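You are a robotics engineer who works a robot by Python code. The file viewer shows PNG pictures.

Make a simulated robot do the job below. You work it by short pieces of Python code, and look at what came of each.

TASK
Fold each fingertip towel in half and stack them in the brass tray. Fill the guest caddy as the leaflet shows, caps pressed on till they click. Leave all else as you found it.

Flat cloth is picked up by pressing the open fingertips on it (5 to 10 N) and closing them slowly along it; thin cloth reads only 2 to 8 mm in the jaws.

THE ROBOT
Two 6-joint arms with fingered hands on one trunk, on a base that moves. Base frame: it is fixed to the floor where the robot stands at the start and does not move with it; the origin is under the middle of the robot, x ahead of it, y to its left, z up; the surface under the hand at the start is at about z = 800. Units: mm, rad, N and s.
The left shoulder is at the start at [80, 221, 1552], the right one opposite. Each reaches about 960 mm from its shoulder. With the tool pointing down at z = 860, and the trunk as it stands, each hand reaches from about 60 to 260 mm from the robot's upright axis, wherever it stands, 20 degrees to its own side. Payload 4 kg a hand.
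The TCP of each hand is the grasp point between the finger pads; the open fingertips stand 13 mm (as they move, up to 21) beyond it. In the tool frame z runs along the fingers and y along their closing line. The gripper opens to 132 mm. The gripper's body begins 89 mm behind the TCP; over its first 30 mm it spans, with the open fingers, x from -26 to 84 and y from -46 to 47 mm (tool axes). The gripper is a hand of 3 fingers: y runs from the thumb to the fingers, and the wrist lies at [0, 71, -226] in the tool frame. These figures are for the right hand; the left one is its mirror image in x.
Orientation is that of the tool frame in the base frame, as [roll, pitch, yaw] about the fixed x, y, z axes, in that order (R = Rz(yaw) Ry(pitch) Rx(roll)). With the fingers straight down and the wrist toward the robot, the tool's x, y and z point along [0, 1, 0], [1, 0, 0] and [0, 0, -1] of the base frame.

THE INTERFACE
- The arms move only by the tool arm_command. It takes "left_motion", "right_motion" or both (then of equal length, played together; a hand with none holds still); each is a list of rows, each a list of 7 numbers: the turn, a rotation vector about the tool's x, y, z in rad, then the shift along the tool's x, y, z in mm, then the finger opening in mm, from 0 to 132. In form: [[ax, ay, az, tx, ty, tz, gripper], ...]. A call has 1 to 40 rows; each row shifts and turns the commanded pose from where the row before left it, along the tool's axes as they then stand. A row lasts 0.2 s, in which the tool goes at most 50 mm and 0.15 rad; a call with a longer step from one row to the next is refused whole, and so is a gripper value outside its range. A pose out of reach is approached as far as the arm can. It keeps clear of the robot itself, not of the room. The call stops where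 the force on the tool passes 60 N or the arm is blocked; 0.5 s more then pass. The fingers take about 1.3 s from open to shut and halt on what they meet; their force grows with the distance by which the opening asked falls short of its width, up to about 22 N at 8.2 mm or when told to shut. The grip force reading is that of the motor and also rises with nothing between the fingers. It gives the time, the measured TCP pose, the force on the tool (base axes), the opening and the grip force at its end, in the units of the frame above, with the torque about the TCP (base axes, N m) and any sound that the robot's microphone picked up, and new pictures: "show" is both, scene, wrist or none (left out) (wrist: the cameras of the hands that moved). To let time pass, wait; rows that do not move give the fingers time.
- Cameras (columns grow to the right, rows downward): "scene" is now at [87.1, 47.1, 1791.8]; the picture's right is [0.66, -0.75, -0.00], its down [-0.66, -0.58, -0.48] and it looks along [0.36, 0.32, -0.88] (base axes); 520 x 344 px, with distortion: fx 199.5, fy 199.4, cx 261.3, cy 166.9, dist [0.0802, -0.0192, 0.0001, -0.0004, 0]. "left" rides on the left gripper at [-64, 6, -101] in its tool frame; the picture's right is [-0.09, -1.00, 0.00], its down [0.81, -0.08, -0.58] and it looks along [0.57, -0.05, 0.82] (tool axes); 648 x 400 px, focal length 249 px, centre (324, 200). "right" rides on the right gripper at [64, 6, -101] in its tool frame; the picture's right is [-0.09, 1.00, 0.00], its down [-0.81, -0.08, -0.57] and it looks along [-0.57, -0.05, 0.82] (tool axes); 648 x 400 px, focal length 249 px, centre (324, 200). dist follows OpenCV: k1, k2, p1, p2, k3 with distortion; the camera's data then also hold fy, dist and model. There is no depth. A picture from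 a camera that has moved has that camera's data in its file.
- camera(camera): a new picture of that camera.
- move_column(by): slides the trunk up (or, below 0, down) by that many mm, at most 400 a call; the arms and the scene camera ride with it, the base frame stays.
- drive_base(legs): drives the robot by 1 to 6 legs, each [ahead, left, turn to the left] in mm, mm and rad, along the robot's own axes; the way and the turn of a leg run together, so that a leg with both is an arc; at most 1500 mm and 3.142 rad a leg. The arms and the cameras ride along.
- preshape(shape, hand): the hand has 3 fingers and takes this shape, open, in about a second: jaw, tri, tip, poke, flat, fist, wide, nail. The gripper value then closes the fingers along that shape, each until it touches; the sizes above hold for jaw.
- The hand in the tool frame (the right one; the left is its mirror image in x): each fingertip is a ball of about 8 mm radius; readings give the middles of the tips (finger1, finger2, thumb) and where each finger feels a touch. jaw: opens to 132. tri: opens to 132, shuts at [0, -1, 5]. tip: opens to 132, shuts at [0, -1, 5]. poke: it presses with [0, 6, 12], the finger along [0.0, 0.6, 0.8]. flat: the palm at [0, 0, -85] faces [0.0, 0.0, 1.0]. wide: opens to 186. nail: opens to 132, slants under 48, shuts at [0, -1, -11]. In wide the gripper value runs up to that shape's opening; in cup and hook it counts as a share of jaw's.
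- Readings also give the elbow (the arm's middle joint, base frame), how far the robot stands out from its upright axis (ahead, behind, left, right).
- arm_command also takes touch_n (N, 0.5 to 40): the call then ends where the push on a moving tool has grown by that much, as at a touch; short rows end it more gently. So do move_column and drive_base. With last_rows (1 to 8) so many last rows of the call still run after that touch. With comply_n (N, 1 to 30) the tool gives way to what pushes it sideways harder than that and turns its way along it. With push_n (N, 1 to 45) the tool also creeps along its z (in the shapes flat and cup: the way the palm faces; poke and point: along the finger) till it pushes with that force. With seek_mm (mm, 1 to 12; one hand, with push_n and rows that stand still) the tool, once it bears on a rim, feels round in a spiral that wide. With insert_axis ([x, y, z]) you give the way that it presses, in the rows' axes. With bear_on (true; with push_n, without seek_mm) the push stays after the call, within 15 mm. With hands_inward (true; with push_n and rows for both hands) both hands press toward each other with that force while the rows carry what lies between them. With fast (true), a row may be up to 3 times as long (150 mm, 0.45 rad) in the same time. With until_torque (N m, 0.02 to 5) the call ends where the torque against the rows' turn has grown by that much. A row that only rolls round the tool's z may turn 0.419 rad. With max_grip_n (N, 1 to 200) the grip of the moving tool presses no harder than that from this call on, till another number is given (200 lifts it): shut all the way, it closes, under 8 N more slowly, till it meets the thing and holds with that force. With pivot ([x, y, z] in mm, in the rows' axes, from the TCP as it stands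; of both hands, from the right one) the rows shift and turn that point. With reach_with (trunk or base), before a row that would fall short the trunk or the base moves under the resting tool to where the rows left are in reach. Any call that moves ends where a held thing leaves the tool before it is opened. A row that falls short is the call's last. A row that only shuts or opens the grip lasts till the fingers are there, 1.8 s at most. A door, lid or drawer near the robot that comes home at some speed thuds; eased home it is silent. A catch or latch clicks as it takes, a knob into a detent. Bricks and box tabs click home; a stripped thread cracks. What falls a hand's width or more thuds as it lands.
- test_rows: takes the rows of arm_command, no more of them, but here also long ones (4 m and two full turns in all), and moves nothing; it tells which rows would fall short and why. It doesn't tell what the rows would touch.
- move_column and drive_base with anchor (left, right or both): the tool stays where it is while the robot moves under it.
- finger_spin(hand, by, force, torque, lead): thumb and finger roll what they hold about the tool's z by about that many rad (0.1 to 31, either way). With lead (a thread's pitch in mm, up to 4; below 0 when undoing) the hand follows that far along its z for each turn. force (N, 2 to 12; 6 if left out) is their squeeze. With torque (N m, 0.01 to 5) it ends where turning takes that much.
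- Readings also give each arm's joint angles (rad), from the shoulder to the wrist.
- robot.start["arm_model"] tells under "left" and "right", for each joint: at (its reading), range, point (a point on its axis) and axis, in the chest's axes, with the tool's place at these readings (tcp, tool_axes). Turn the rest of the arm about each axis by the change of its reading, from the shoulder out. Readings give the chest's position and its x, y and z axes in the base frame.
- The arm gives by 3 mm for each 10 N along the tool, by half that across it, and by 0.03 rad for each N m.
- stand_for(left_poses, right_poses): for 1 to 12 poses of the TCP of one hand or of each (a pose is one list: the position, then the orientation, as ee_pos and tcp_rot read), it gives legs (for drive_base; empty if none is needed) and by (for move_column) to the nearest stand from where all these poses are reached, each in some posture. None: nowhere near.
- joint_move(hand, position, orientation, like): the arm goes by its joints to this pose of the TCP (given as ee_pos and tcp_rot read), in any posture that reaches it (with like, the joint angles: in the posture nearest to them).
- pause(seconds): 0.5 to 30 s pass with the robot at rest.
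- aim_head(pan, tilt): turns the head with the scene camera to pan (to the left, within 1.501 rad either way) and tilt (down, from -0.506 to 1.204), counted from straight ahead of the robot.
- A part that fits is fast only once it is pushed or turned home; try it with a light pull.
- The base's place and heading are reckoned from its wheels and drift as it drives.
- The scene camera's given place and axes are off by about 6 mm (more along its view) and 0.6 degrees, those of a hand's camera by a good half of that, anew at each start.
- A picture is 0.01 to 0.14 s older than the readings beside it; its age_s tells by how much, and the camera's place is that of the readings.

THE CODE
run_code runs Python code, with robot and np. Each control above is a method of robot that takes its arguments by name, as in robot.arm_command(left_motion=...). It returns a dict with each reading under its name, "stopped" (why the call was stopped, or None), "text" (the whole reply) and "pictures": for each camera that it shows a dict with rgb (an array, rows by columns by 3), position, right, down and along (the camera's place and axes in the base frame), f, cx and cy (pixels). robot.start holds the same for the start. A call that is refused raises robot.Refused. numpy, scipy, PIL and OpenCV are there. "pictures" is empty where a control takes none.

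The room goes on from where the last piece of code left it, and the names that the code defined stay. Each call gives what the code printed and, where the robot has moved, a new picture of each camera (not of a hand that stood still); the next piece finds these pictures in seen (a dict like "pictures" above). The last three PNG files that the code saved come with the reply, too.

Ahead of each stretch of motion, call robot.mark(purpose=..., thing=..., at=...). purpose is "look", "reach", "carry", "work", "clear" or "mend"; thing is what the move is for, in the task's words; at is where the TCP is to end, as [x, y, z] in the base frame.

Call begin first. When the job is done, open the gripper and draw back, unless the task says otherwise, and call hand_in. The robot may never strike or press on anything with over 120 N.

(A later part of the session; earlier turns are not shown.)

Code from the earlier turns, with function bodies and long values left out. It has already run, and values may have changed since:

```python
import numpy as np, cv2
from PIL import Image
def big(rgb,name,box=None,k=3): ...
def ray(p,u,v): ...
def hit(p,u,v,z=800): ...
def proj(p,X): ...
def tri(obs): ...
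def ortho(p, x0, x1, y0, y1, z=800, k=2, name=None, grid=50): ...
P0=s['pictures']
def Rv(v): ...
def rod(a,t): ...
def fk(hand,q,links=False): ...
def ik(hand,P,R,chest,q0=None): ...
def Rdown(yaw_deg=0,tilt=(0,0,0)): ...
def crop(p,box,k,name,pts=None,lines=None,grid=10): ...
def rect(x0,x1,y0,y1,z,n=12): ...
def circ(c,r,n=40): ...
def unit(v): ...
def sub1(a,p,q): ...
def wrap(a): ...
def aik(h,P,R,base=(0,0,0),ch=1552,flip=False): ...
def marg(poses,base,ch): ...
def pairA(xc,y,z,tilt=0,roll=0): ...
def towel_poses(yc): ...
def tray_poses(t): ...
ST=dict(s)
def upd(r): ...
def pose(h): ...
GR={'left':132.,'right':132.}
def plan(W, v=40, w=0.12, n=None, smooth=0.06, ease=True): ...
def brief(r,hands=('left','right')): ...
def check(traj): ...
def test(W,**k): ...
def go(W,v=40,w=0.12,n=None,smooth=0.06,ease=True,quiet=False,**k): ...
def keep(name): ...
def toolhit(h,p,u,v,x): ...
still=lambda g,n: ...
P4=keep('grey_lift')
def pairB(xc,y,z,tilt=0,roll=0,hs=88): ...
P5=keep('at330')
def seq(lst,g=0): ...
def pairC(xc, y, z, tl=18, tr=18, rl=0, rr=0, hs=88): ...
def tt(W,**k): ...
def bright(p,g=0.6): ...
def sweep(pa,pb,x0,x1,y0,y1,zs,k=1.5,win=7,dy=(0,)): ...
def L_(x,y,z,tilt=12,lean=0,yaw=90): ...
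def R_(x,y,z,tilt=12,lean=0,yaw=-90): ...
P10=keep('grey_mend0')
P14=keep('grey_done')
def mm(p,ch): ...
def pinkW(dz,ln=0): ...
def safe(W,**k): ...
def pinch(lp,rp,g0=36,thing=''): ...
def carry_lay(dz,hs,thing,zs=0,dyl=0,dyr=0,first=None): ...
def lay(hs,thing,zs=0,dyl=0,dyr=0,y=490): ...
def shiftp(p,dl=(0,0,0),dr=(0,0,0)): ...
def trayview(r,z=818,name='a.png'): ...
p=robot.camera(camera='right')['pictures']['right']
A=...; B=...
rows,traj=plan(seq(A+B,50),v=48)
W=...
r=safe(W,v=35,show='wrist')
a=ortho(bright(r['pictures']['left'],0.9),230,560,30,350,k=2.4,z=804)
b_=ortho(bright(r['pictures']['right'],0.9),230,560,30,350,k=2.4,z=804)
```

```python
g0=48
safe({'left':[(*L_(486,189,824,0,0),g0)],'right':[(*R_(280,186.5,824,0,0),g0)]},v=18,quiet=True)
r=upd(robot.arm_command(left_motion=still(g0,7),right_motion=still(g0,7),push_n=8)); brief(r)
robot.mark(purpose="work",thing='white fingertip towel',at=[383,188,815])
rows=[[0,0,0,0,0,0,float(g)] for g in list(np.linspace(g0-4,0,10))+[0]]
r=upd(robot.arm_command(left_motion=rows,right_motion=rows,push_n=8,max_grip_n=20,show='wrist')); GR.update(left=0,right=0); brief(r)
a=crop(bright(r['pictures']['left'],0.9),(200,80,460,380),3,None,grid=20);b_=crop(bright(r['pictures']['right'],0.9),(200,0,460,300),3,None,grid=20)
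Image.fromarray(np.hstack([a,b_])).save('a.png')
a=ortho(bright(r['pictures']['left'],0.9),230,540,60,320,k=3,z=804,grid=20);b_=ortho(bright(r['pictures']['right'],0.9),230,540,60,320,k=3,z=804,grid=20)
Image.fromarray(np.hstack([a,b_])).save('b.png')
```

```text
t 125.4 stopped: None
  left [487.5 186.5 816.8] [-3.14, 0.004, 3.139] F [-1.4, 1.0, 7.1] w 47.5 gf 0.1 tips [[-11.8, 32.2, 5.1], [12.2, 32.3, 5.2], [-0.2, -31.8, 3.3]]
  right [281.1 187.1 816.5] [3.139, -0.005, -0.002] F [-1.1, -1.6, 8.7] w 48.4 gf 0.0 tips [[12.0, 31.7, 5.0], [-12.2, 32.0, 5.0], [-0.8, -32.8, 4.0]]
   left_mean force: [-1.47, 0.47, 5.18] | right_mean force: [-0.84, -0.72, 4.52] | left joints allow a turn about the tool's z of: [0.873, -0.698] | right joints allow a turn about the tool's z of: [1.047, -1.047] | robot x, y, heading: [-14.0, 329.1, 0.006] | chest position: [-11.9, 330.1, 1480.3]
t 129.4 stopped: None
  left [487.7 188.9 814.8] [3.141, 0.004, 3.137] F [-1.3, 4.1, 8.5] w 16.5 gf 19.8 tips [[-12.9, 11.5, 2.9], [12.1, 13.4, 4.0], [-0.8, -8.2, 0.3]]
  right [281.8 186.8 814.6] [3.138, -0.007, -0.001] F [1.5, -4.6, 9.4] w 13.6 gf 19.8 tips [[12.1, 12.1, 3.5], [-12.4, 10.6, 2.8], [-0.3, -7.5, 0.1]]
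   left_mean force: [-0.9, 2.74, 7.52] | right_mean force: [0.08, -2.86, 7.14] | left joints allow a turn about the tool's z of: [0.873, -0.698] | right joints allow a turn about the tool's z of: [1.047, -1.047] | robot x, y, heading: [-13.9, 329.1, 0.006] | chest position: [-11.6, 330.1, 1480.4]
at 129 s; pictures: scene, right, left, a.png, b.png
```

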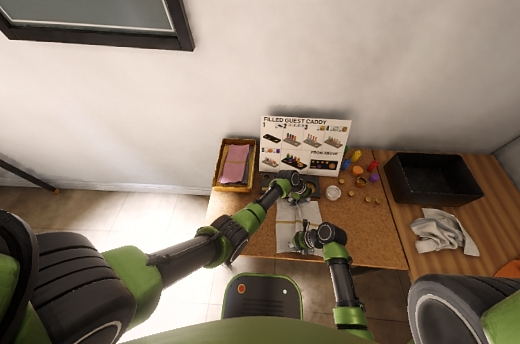

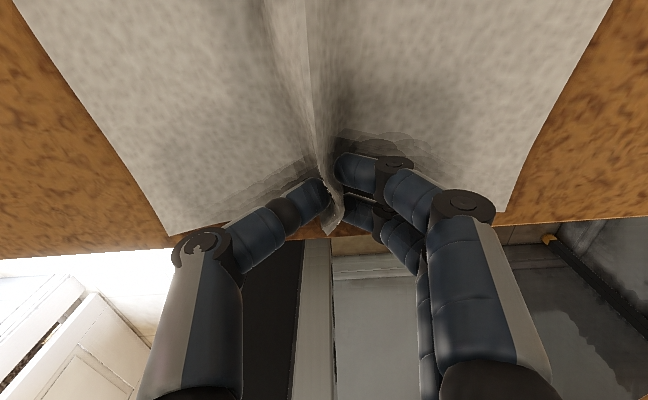

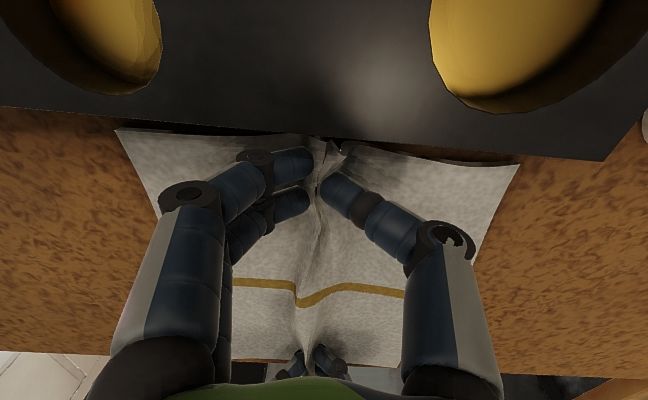

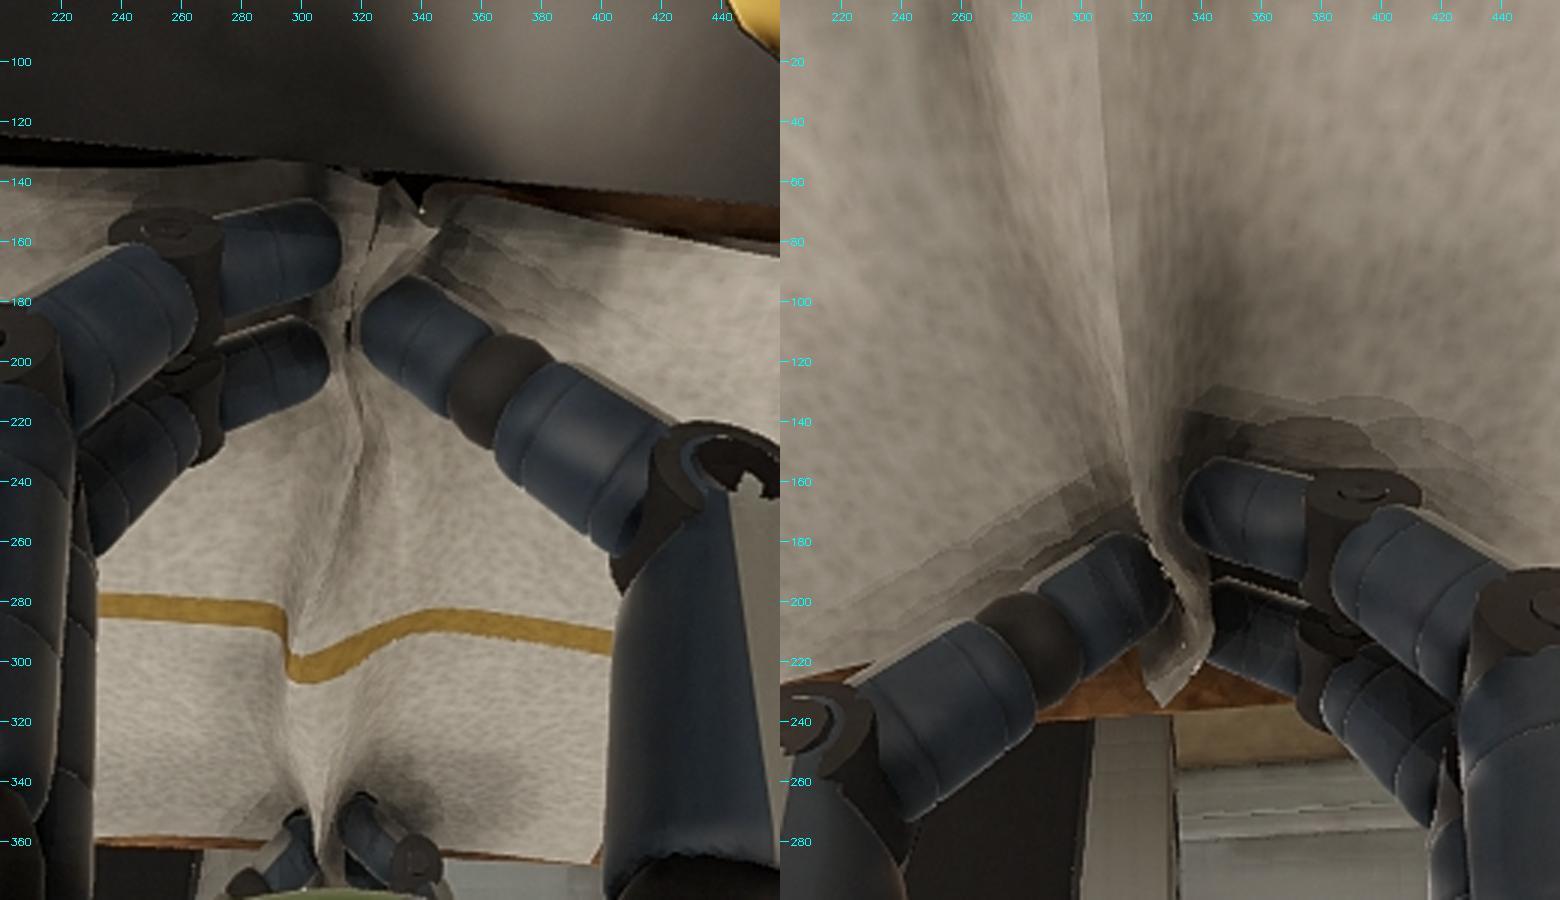

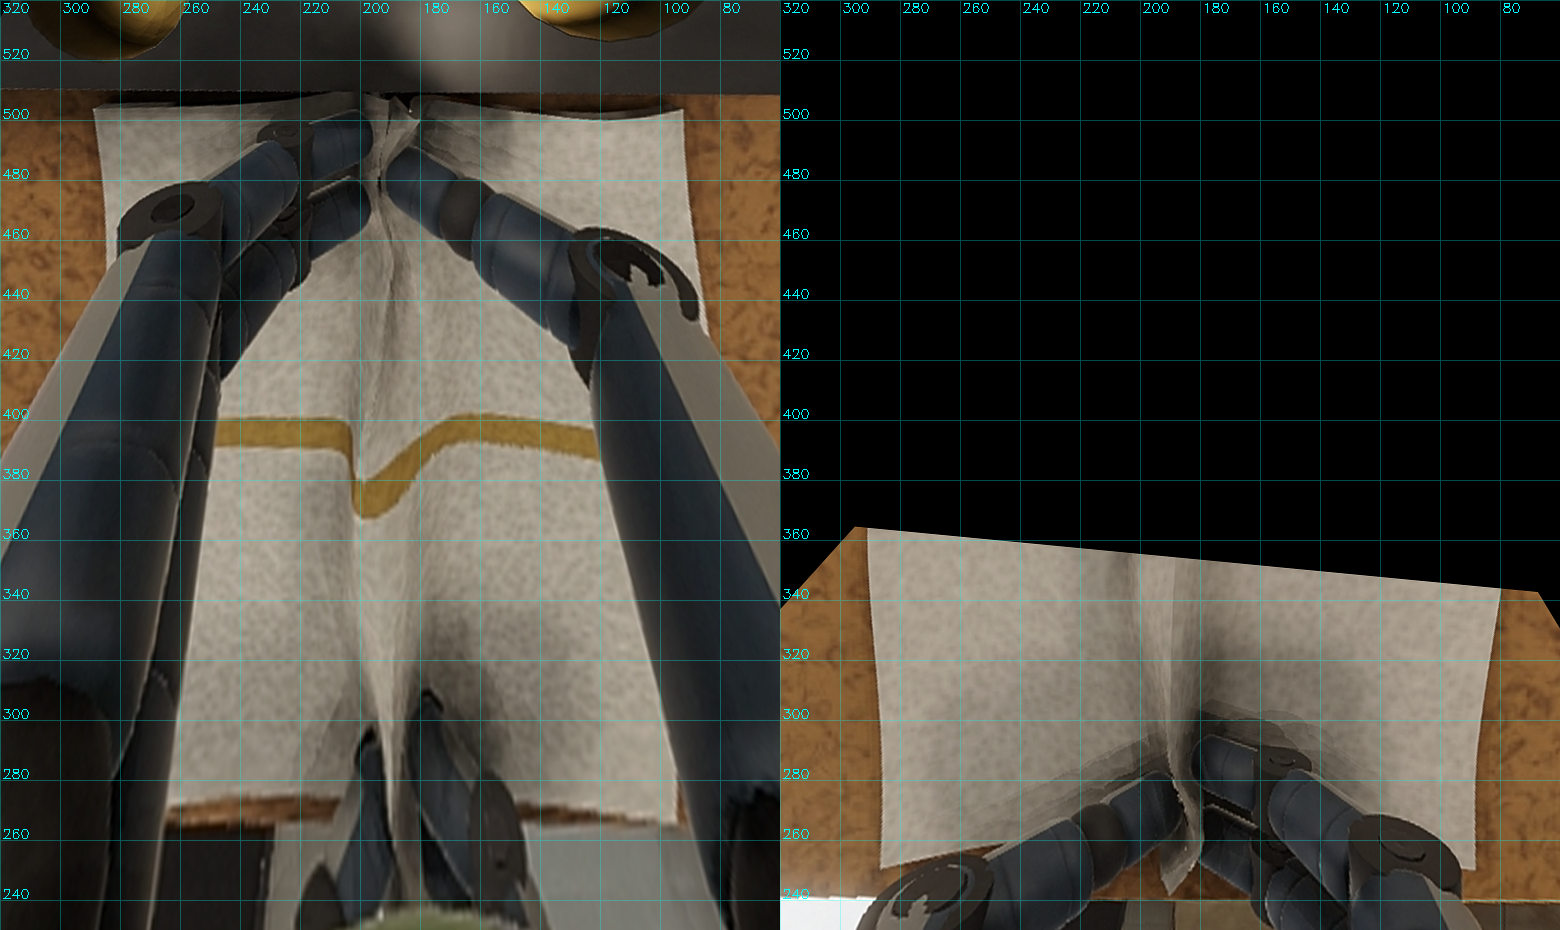

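```python
hs=103
r=safe(seq([pairC(381,189,870,2,2,0,-2,hs),pairC(395,210,975,6,6,4,-10,hs)]),v=18,show='wrist')
a=crop(bright(r['pictures']['left'],0.9),(200,80,460,380),3,None,grid=20);b_=crop(bright(r['pictures']['right'],0.9),(200,0,460,300),3,None,grid=20)
Image.fromarray(np.hstack([a,b_])).save('b.png')
if ST['left_width']>7 and ST['right_width']>7:
    carry_lay(170,hs,'white fingertip towel',12,first=[pairC(500,400,1040,12,12,8,-16,hs)])
    r=lay(hs,'white fingertip towel',12,0,0,y=490)
```

```text
t 132.3 stopped: None
  left [497.1 208.7 971.9] [-3.072, 0.095, -3.136] F [-1.0, 0.1, 0.8] w 12.3 gf 20.1 tips [[-12.0, 10.8, 4.5], [11.7, 11.3, 4.1], [-0.8, -8.2, 0.3]]
  right [292.9 210.7 971. ] [-2.964, -0.095, -0.009] F [1.1, 0.6, -0.6] w 10.0 gf 20.1 tips [[12.5, 9.9, 4.0], [-11.5, 9.9, 3.9], [-0.3, -7.3, 1.2]]
   left joints allow a turn about the tool's z of: [1.047, -0.698] | right joints allow a turn about the tool's z of: [1.047, -0.349] | robot x, y, heading: [-13.9, 329.1, 0.006] | chest position: [-10.4, 329.9, 1480.1]
t 139.9 stopped: None
  left [789.3 665.8 926. ] [-2.994, 0.313, -3.122] F [-4.1, 0.4, -0.3] w 12.3 gf 20.1 tips [[-12.0, 10.8, 4.5], [11.7, 11.3, 4.1], [0.2, -7.8, 2.0]]
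  right [581.5 663.4 926.8] [-2.819, -0.274, -0.045] F [4.6, -1.1, -0.2] w 9.8 gf 20.1 tips [[12.4, 8.9, 4.1], [-12.2, 9.8, 4.4], [0.2, -7.6, 1.4]]
   robot x, y, heading: [-13.9, 329.1, 0.006] | chest position: [-7.8, 332.0, 1310.3]
t 144.0 stopped: None
  left [791.9 487.4 870.3] [2.877, 0.296, 3.106] F [-1.5, 0.1, -0.5] w 11.7 gf 19.8 tips [[-11.5, 12.4, 4.5], [11.7, 11.3, 4.1], [0.0, -6.7, -0.6]]
  right [585.5 486.9 870.5] [-2.821, -0.273, -0.043] F [2.7, 0.5, 0.8] w 9.8 gf 20.5 tips [[12.4, 8.9, 4.1], [-12.2, 9.8, 4.4], [0.2, -7.6, 1.4]]
   left joints allow a turn about the tool's z of: [0.524, -0.873] | right joints allow a turn about the tool's z of: [0.873, -1.396] | robot x, y, heading: [-13.9, 329.1, 0.006] | chest position: [-7.7, 330.6, 1310.7]
at 144 s; pictures: scene, right, left, b.png, a.png
```

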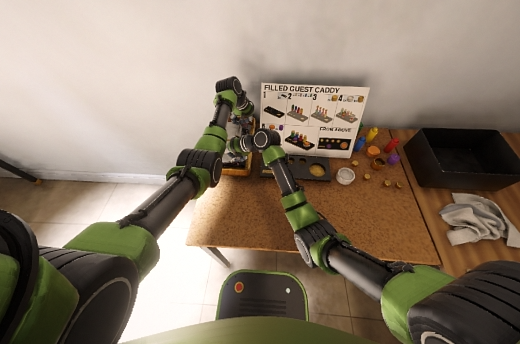

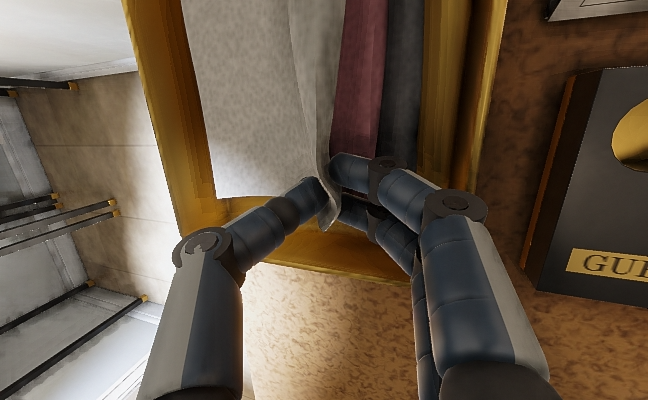

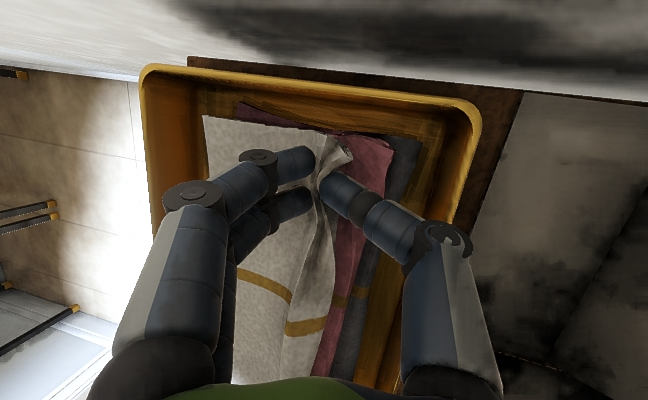

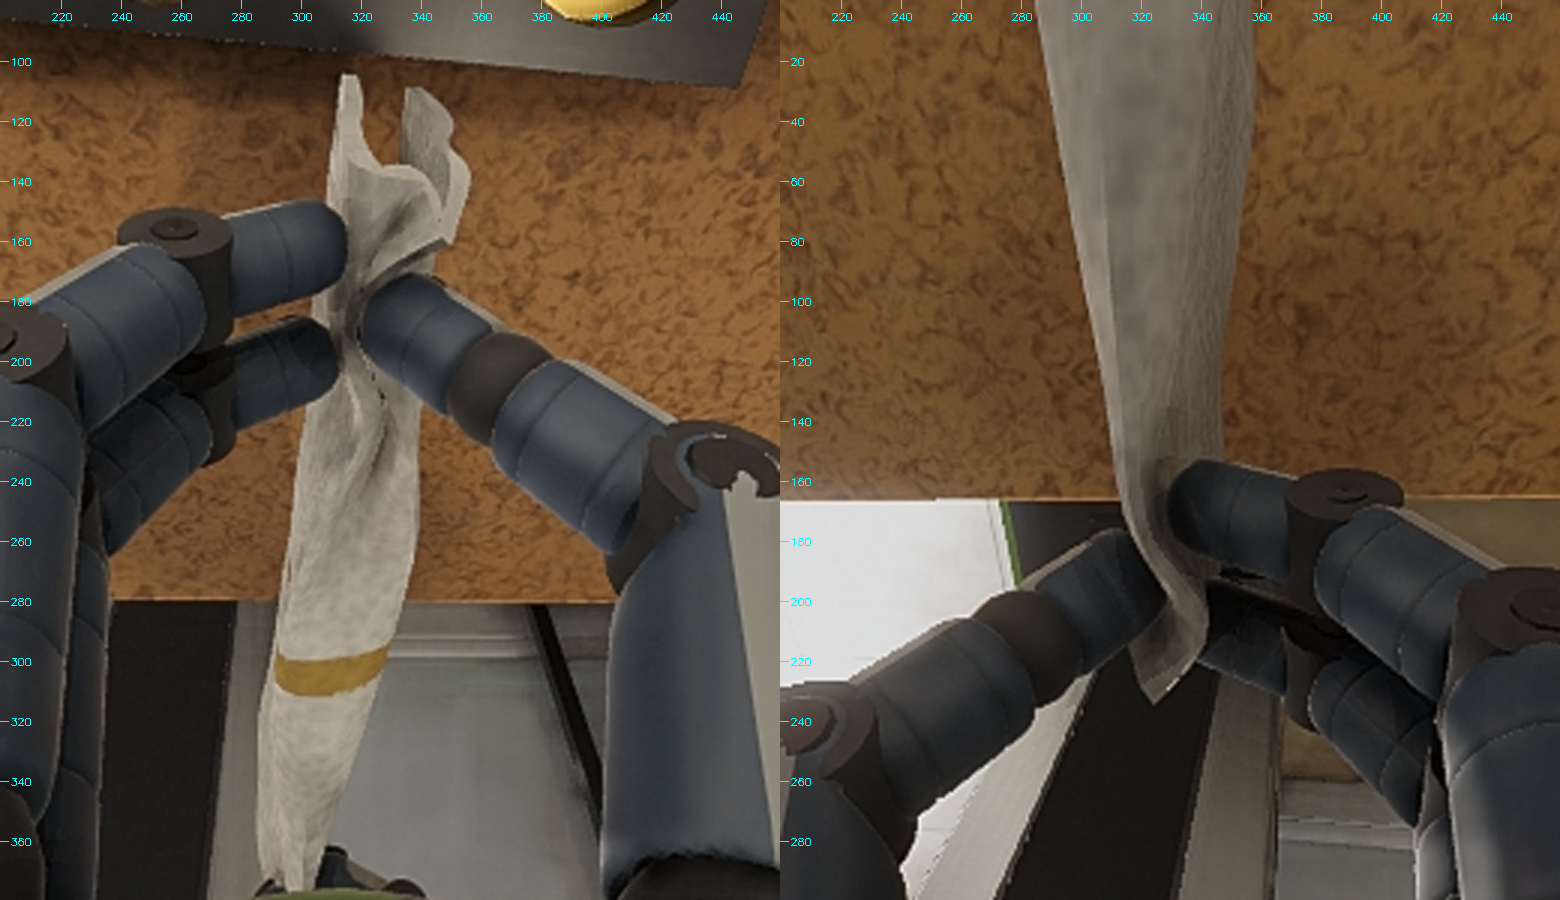

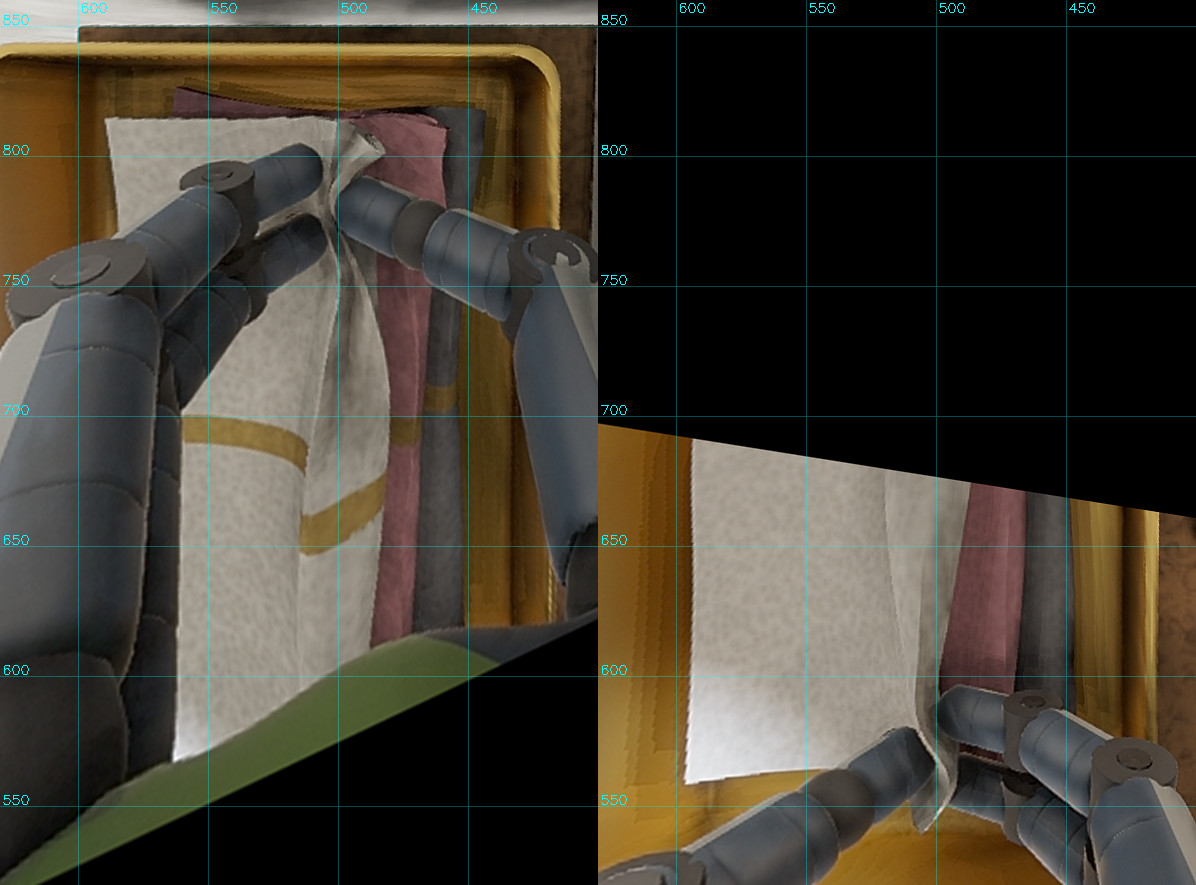

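```python
P20=keep('white_laid')
C=[shiftp(pairC(688,478,877,17,16,-17,-20,hs),(0,1,0),(0,-3,0))]
r=safe(seq(C,0),v=5,quiet=True)
robot.mark(purpose="clear",thing="white fingertip towel",at=[680,505,940])
C=[shiftp(pairC(688,476,876,17,16,-15,-19,hs),(0,2,0),(0,-3,0)),shiftp(pairC(688,470,881,17,16,-10,-15,hs),(0,2,0),(0,-2,0)),pairC(680,505,940,16,14,0,-12,hs)]
r=safe(seq(C,[24,34,80]),v=9,show='wrist')
trayview(r,828)
```

```text
t 149.5 stopped: None
  left [782.5 505.  938. ] [-3.138, 0.275, -3.136] F [1.0, 0.6, -0.4] w 80.2 gf 0.1 tips [[-12.1, 48.1, 5.3], [11.4, 46.7, 4.7], [0.1, -48.2, 5.8]]
  right [575.5 504.  938.8] [-2.928, -0.247, -0.018] F [0.2, -0.1, 0.1] w 79.1 gf 0.2 tips [[12.0, 46.7, 5.2], [-12.7, 47.8, 5.3], [0.3, -48.4, 3.8]]
   left joints allow a turn about the tool's z of: [0.873, -0.524] | right joints allow a turn about the tool's z of: [0.698, -0.873] | robot x, y, heading: [-13.9, 329.1, 0.006] | chest position: [-7.7, 331.0, 1310.7]
at 150 s; pictures: scene, right, left, a.png
```

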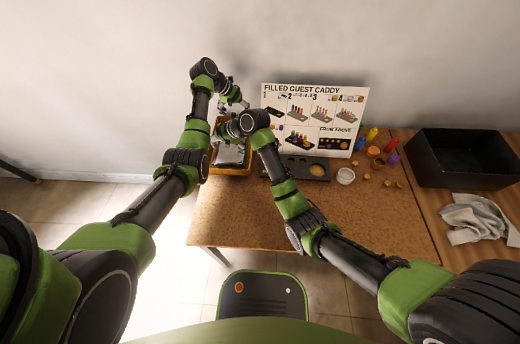

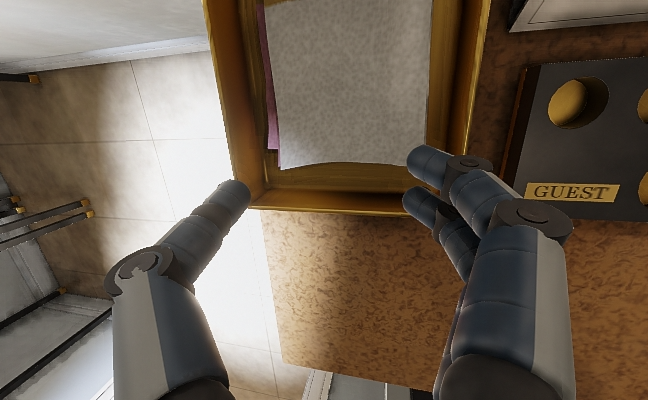

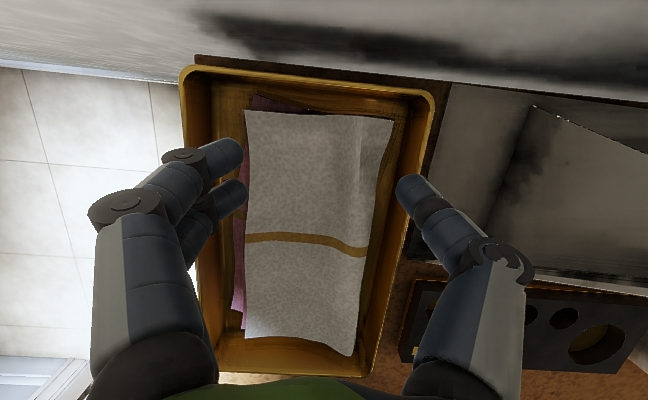

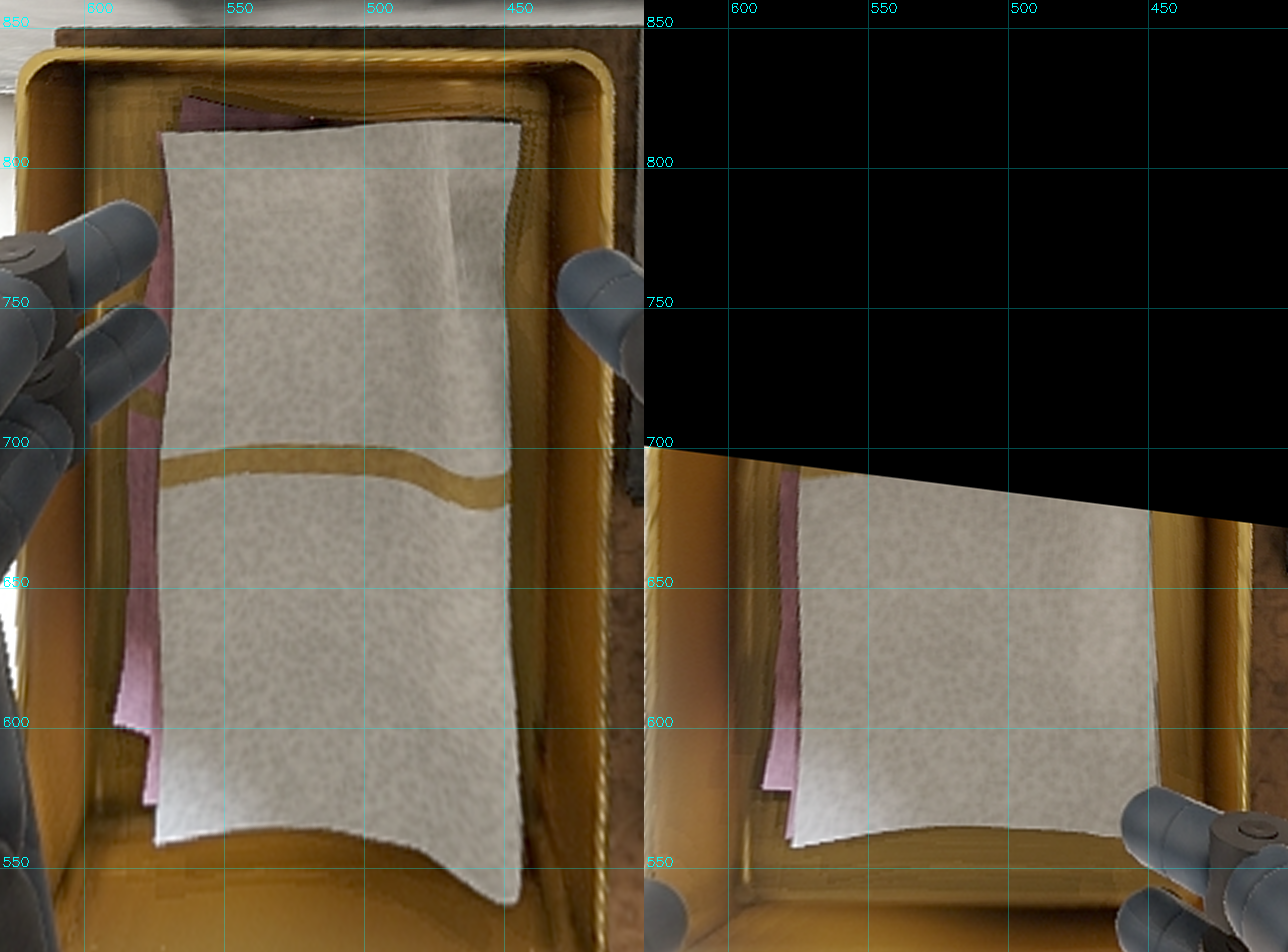

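```python
P21=keep('white_done')
crop(P21['scene'],(255,75,410,200),9,'a.png')
crop(bright(P0['right'],0.7),(350,100,648,300),5,'b.png',grid=20)
crop(bright(P0['right'],0.7),(240,0,430,280),4.5,'c.png',grid=20);
```

```text
at 150 s; pictures: a.png, b.png, c.png
```

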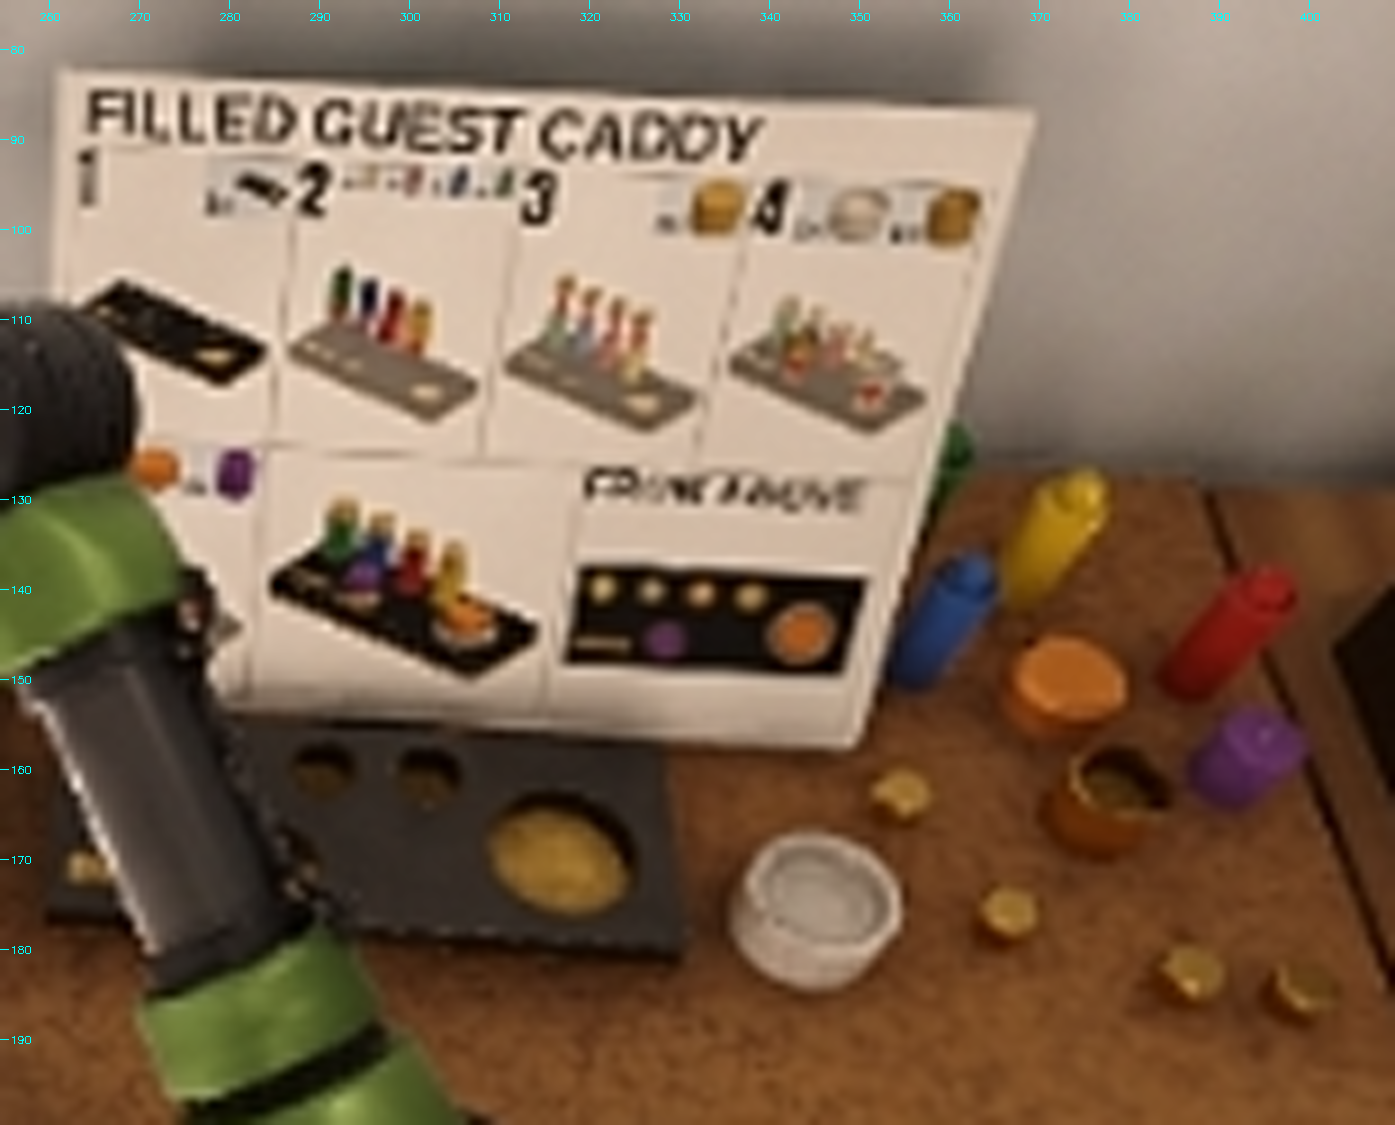

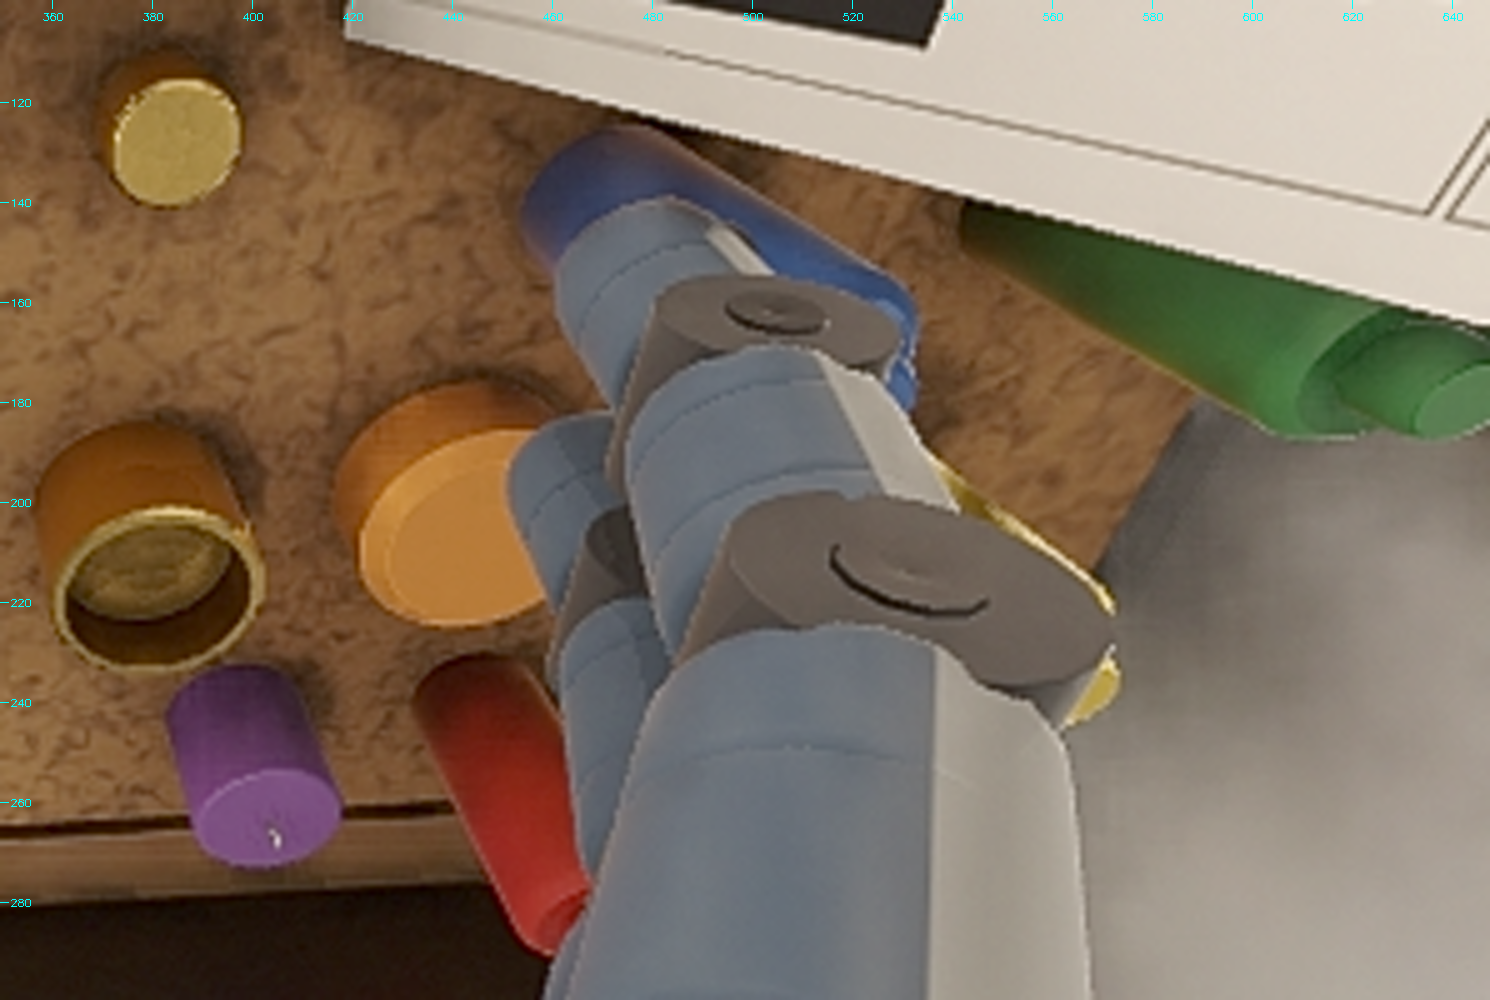

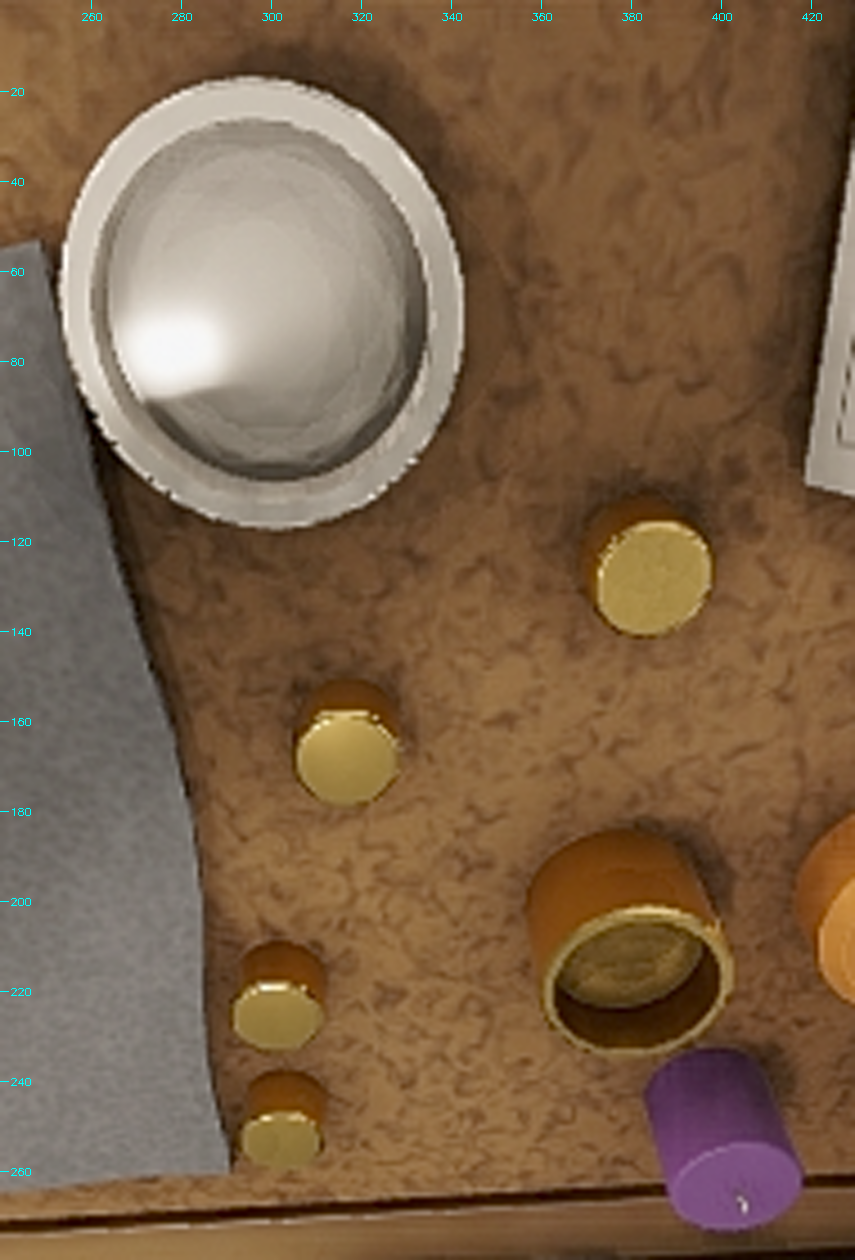

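```python
def cyl(x,y,r,z0,z1): return [circ((x,y,z0),r),circ((x,y,z1),r)]
def bot(x,y,h=72,ht=88): return cyl(x,y,15,800,800+h)+cyl(x,y,9,800+h+3,800+ht)
OB=dict(blue=bot(708,-78),green=bot(792,-80),yellow=bot(768,-139),red=bot(706,-217),soap=cyl(690,-143,25,800,822),cup=cyl(618,-143,22,800,832),candle=cyl(645,-217,17,800,842),dish=cyl(551,3,34,800,828),
 c1=cyl(621,-52,12,800,816),c2=cyl(553,-86,12,800,816),c3=cyl(527,-161,12,800,816),c4=cyl(523,-209,12,800,816))
LN=[l for v in OB.values() for l in v]
crop(bright(P0['right'],0.7),(240,0,648,300),3.6,'a.png',grid=20,lines=LN)
crop(P4['scene'],(345,165,405,230),14,'b.png',lines=LN)
crop(P21['scene'],(330,115,410,195),12,'c.png',lines=[l+[0,7,0] for l in LN]);
```

```text
at 150 s; pictures: a.png, b.png, c.png
```

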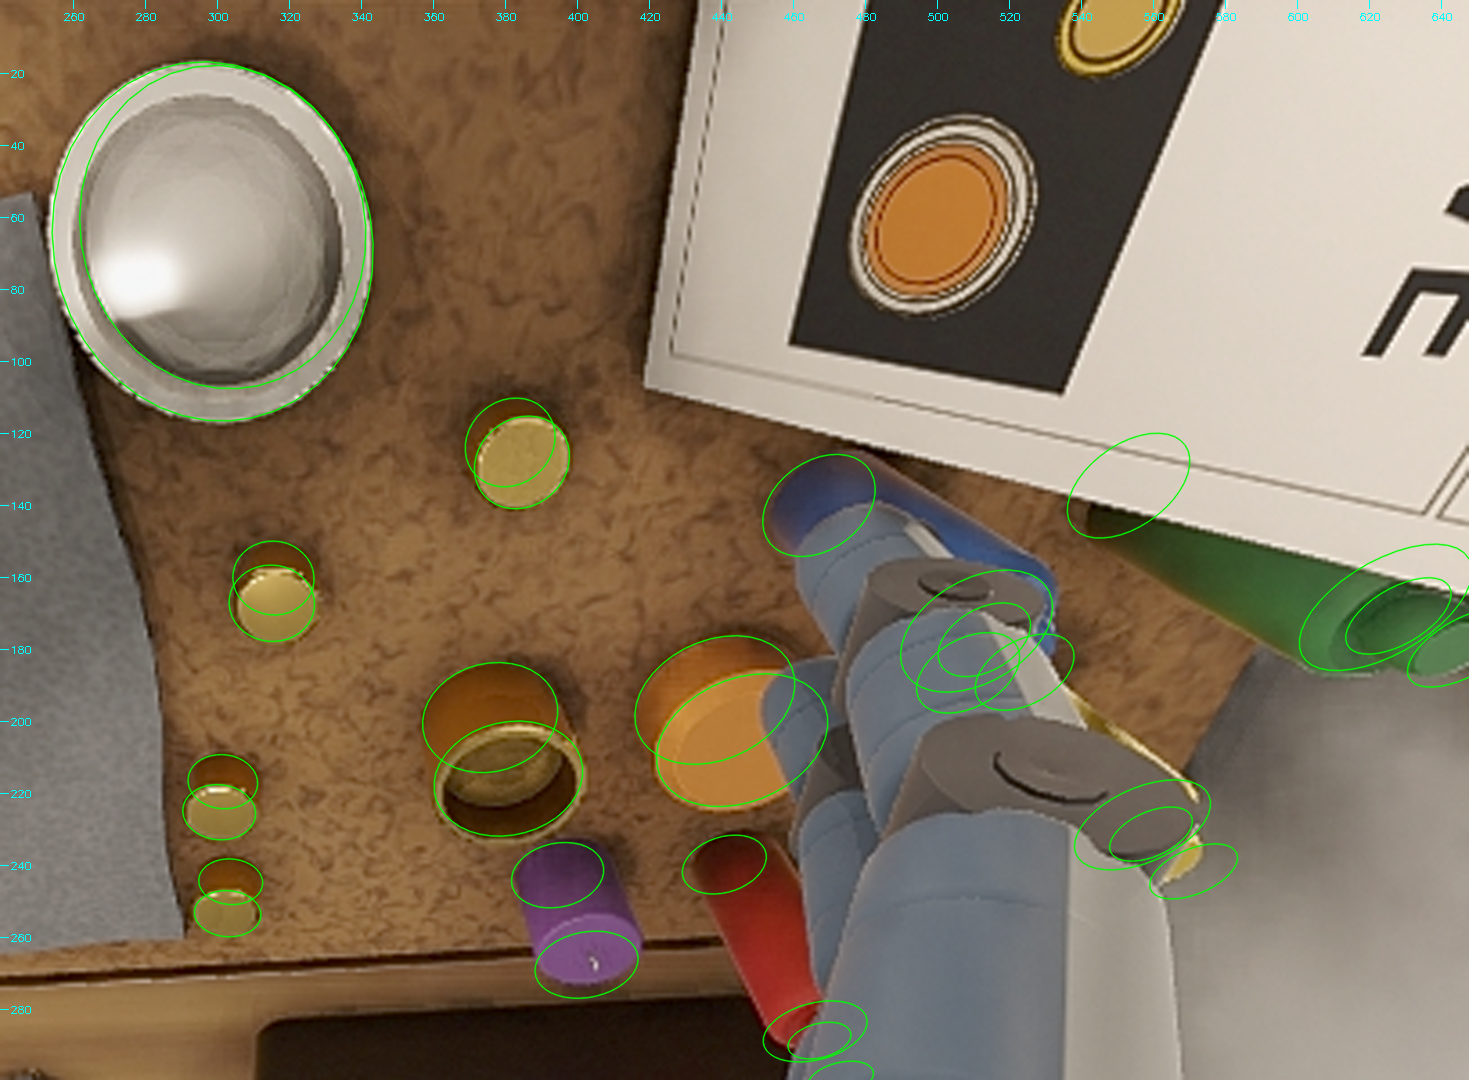

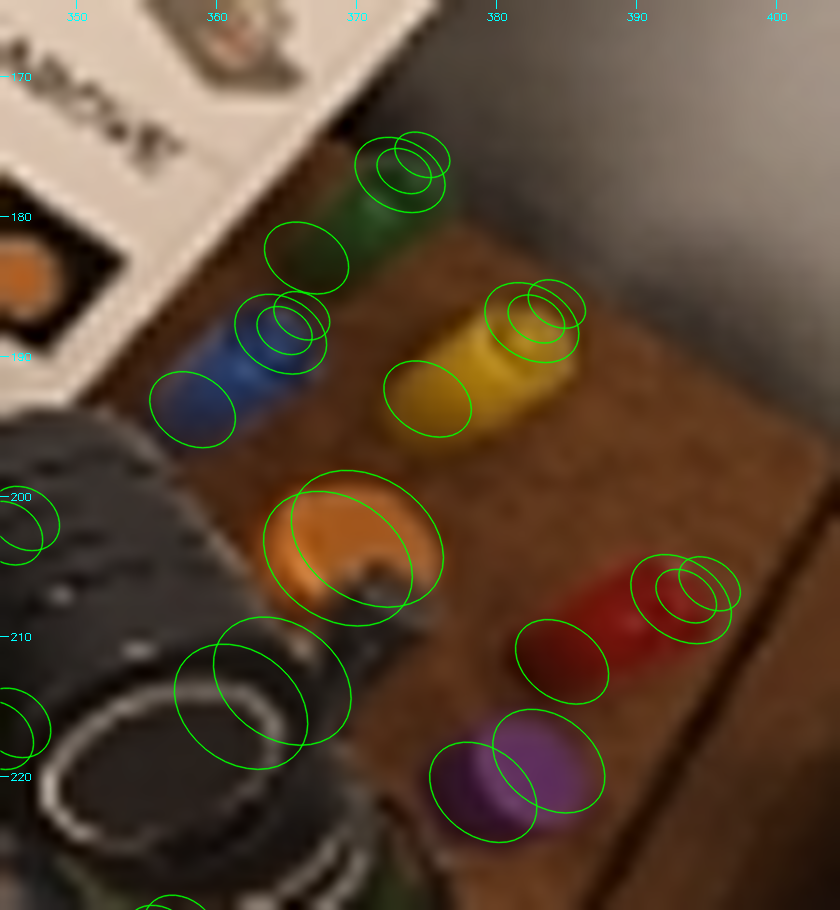

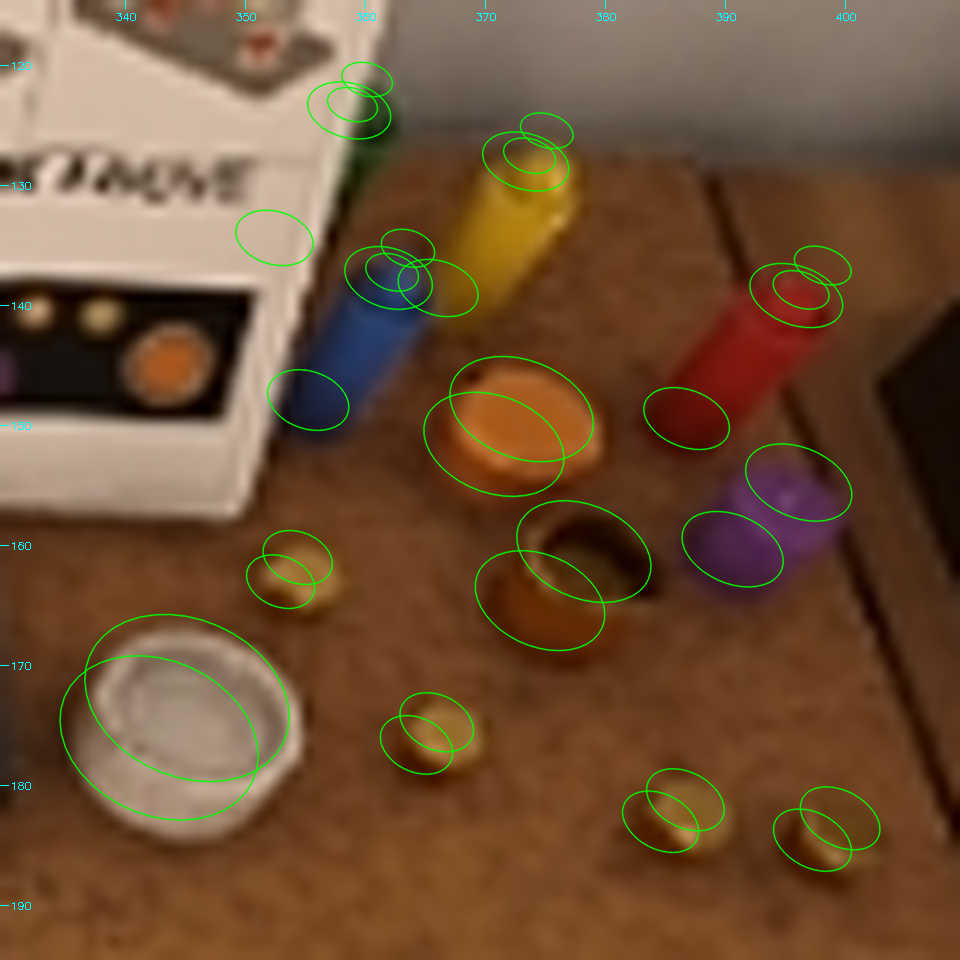

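```python
def sub(p,box,k): return crop(bright(p,0.6),box,k,None,grid=20)
Image.fromarray(sub(P10['right'],(400,0,648,190),6)).save('a.png')
Image.fromarray(sub(P14['right'],(345,0,648,110),5)).save('b.png')
Image.fromarray(sub(P5['left'],(160,0,520,100),4.2)).save('c.png')
```

```text
at 150 s; pictures: a.png, b.png, c.png
```

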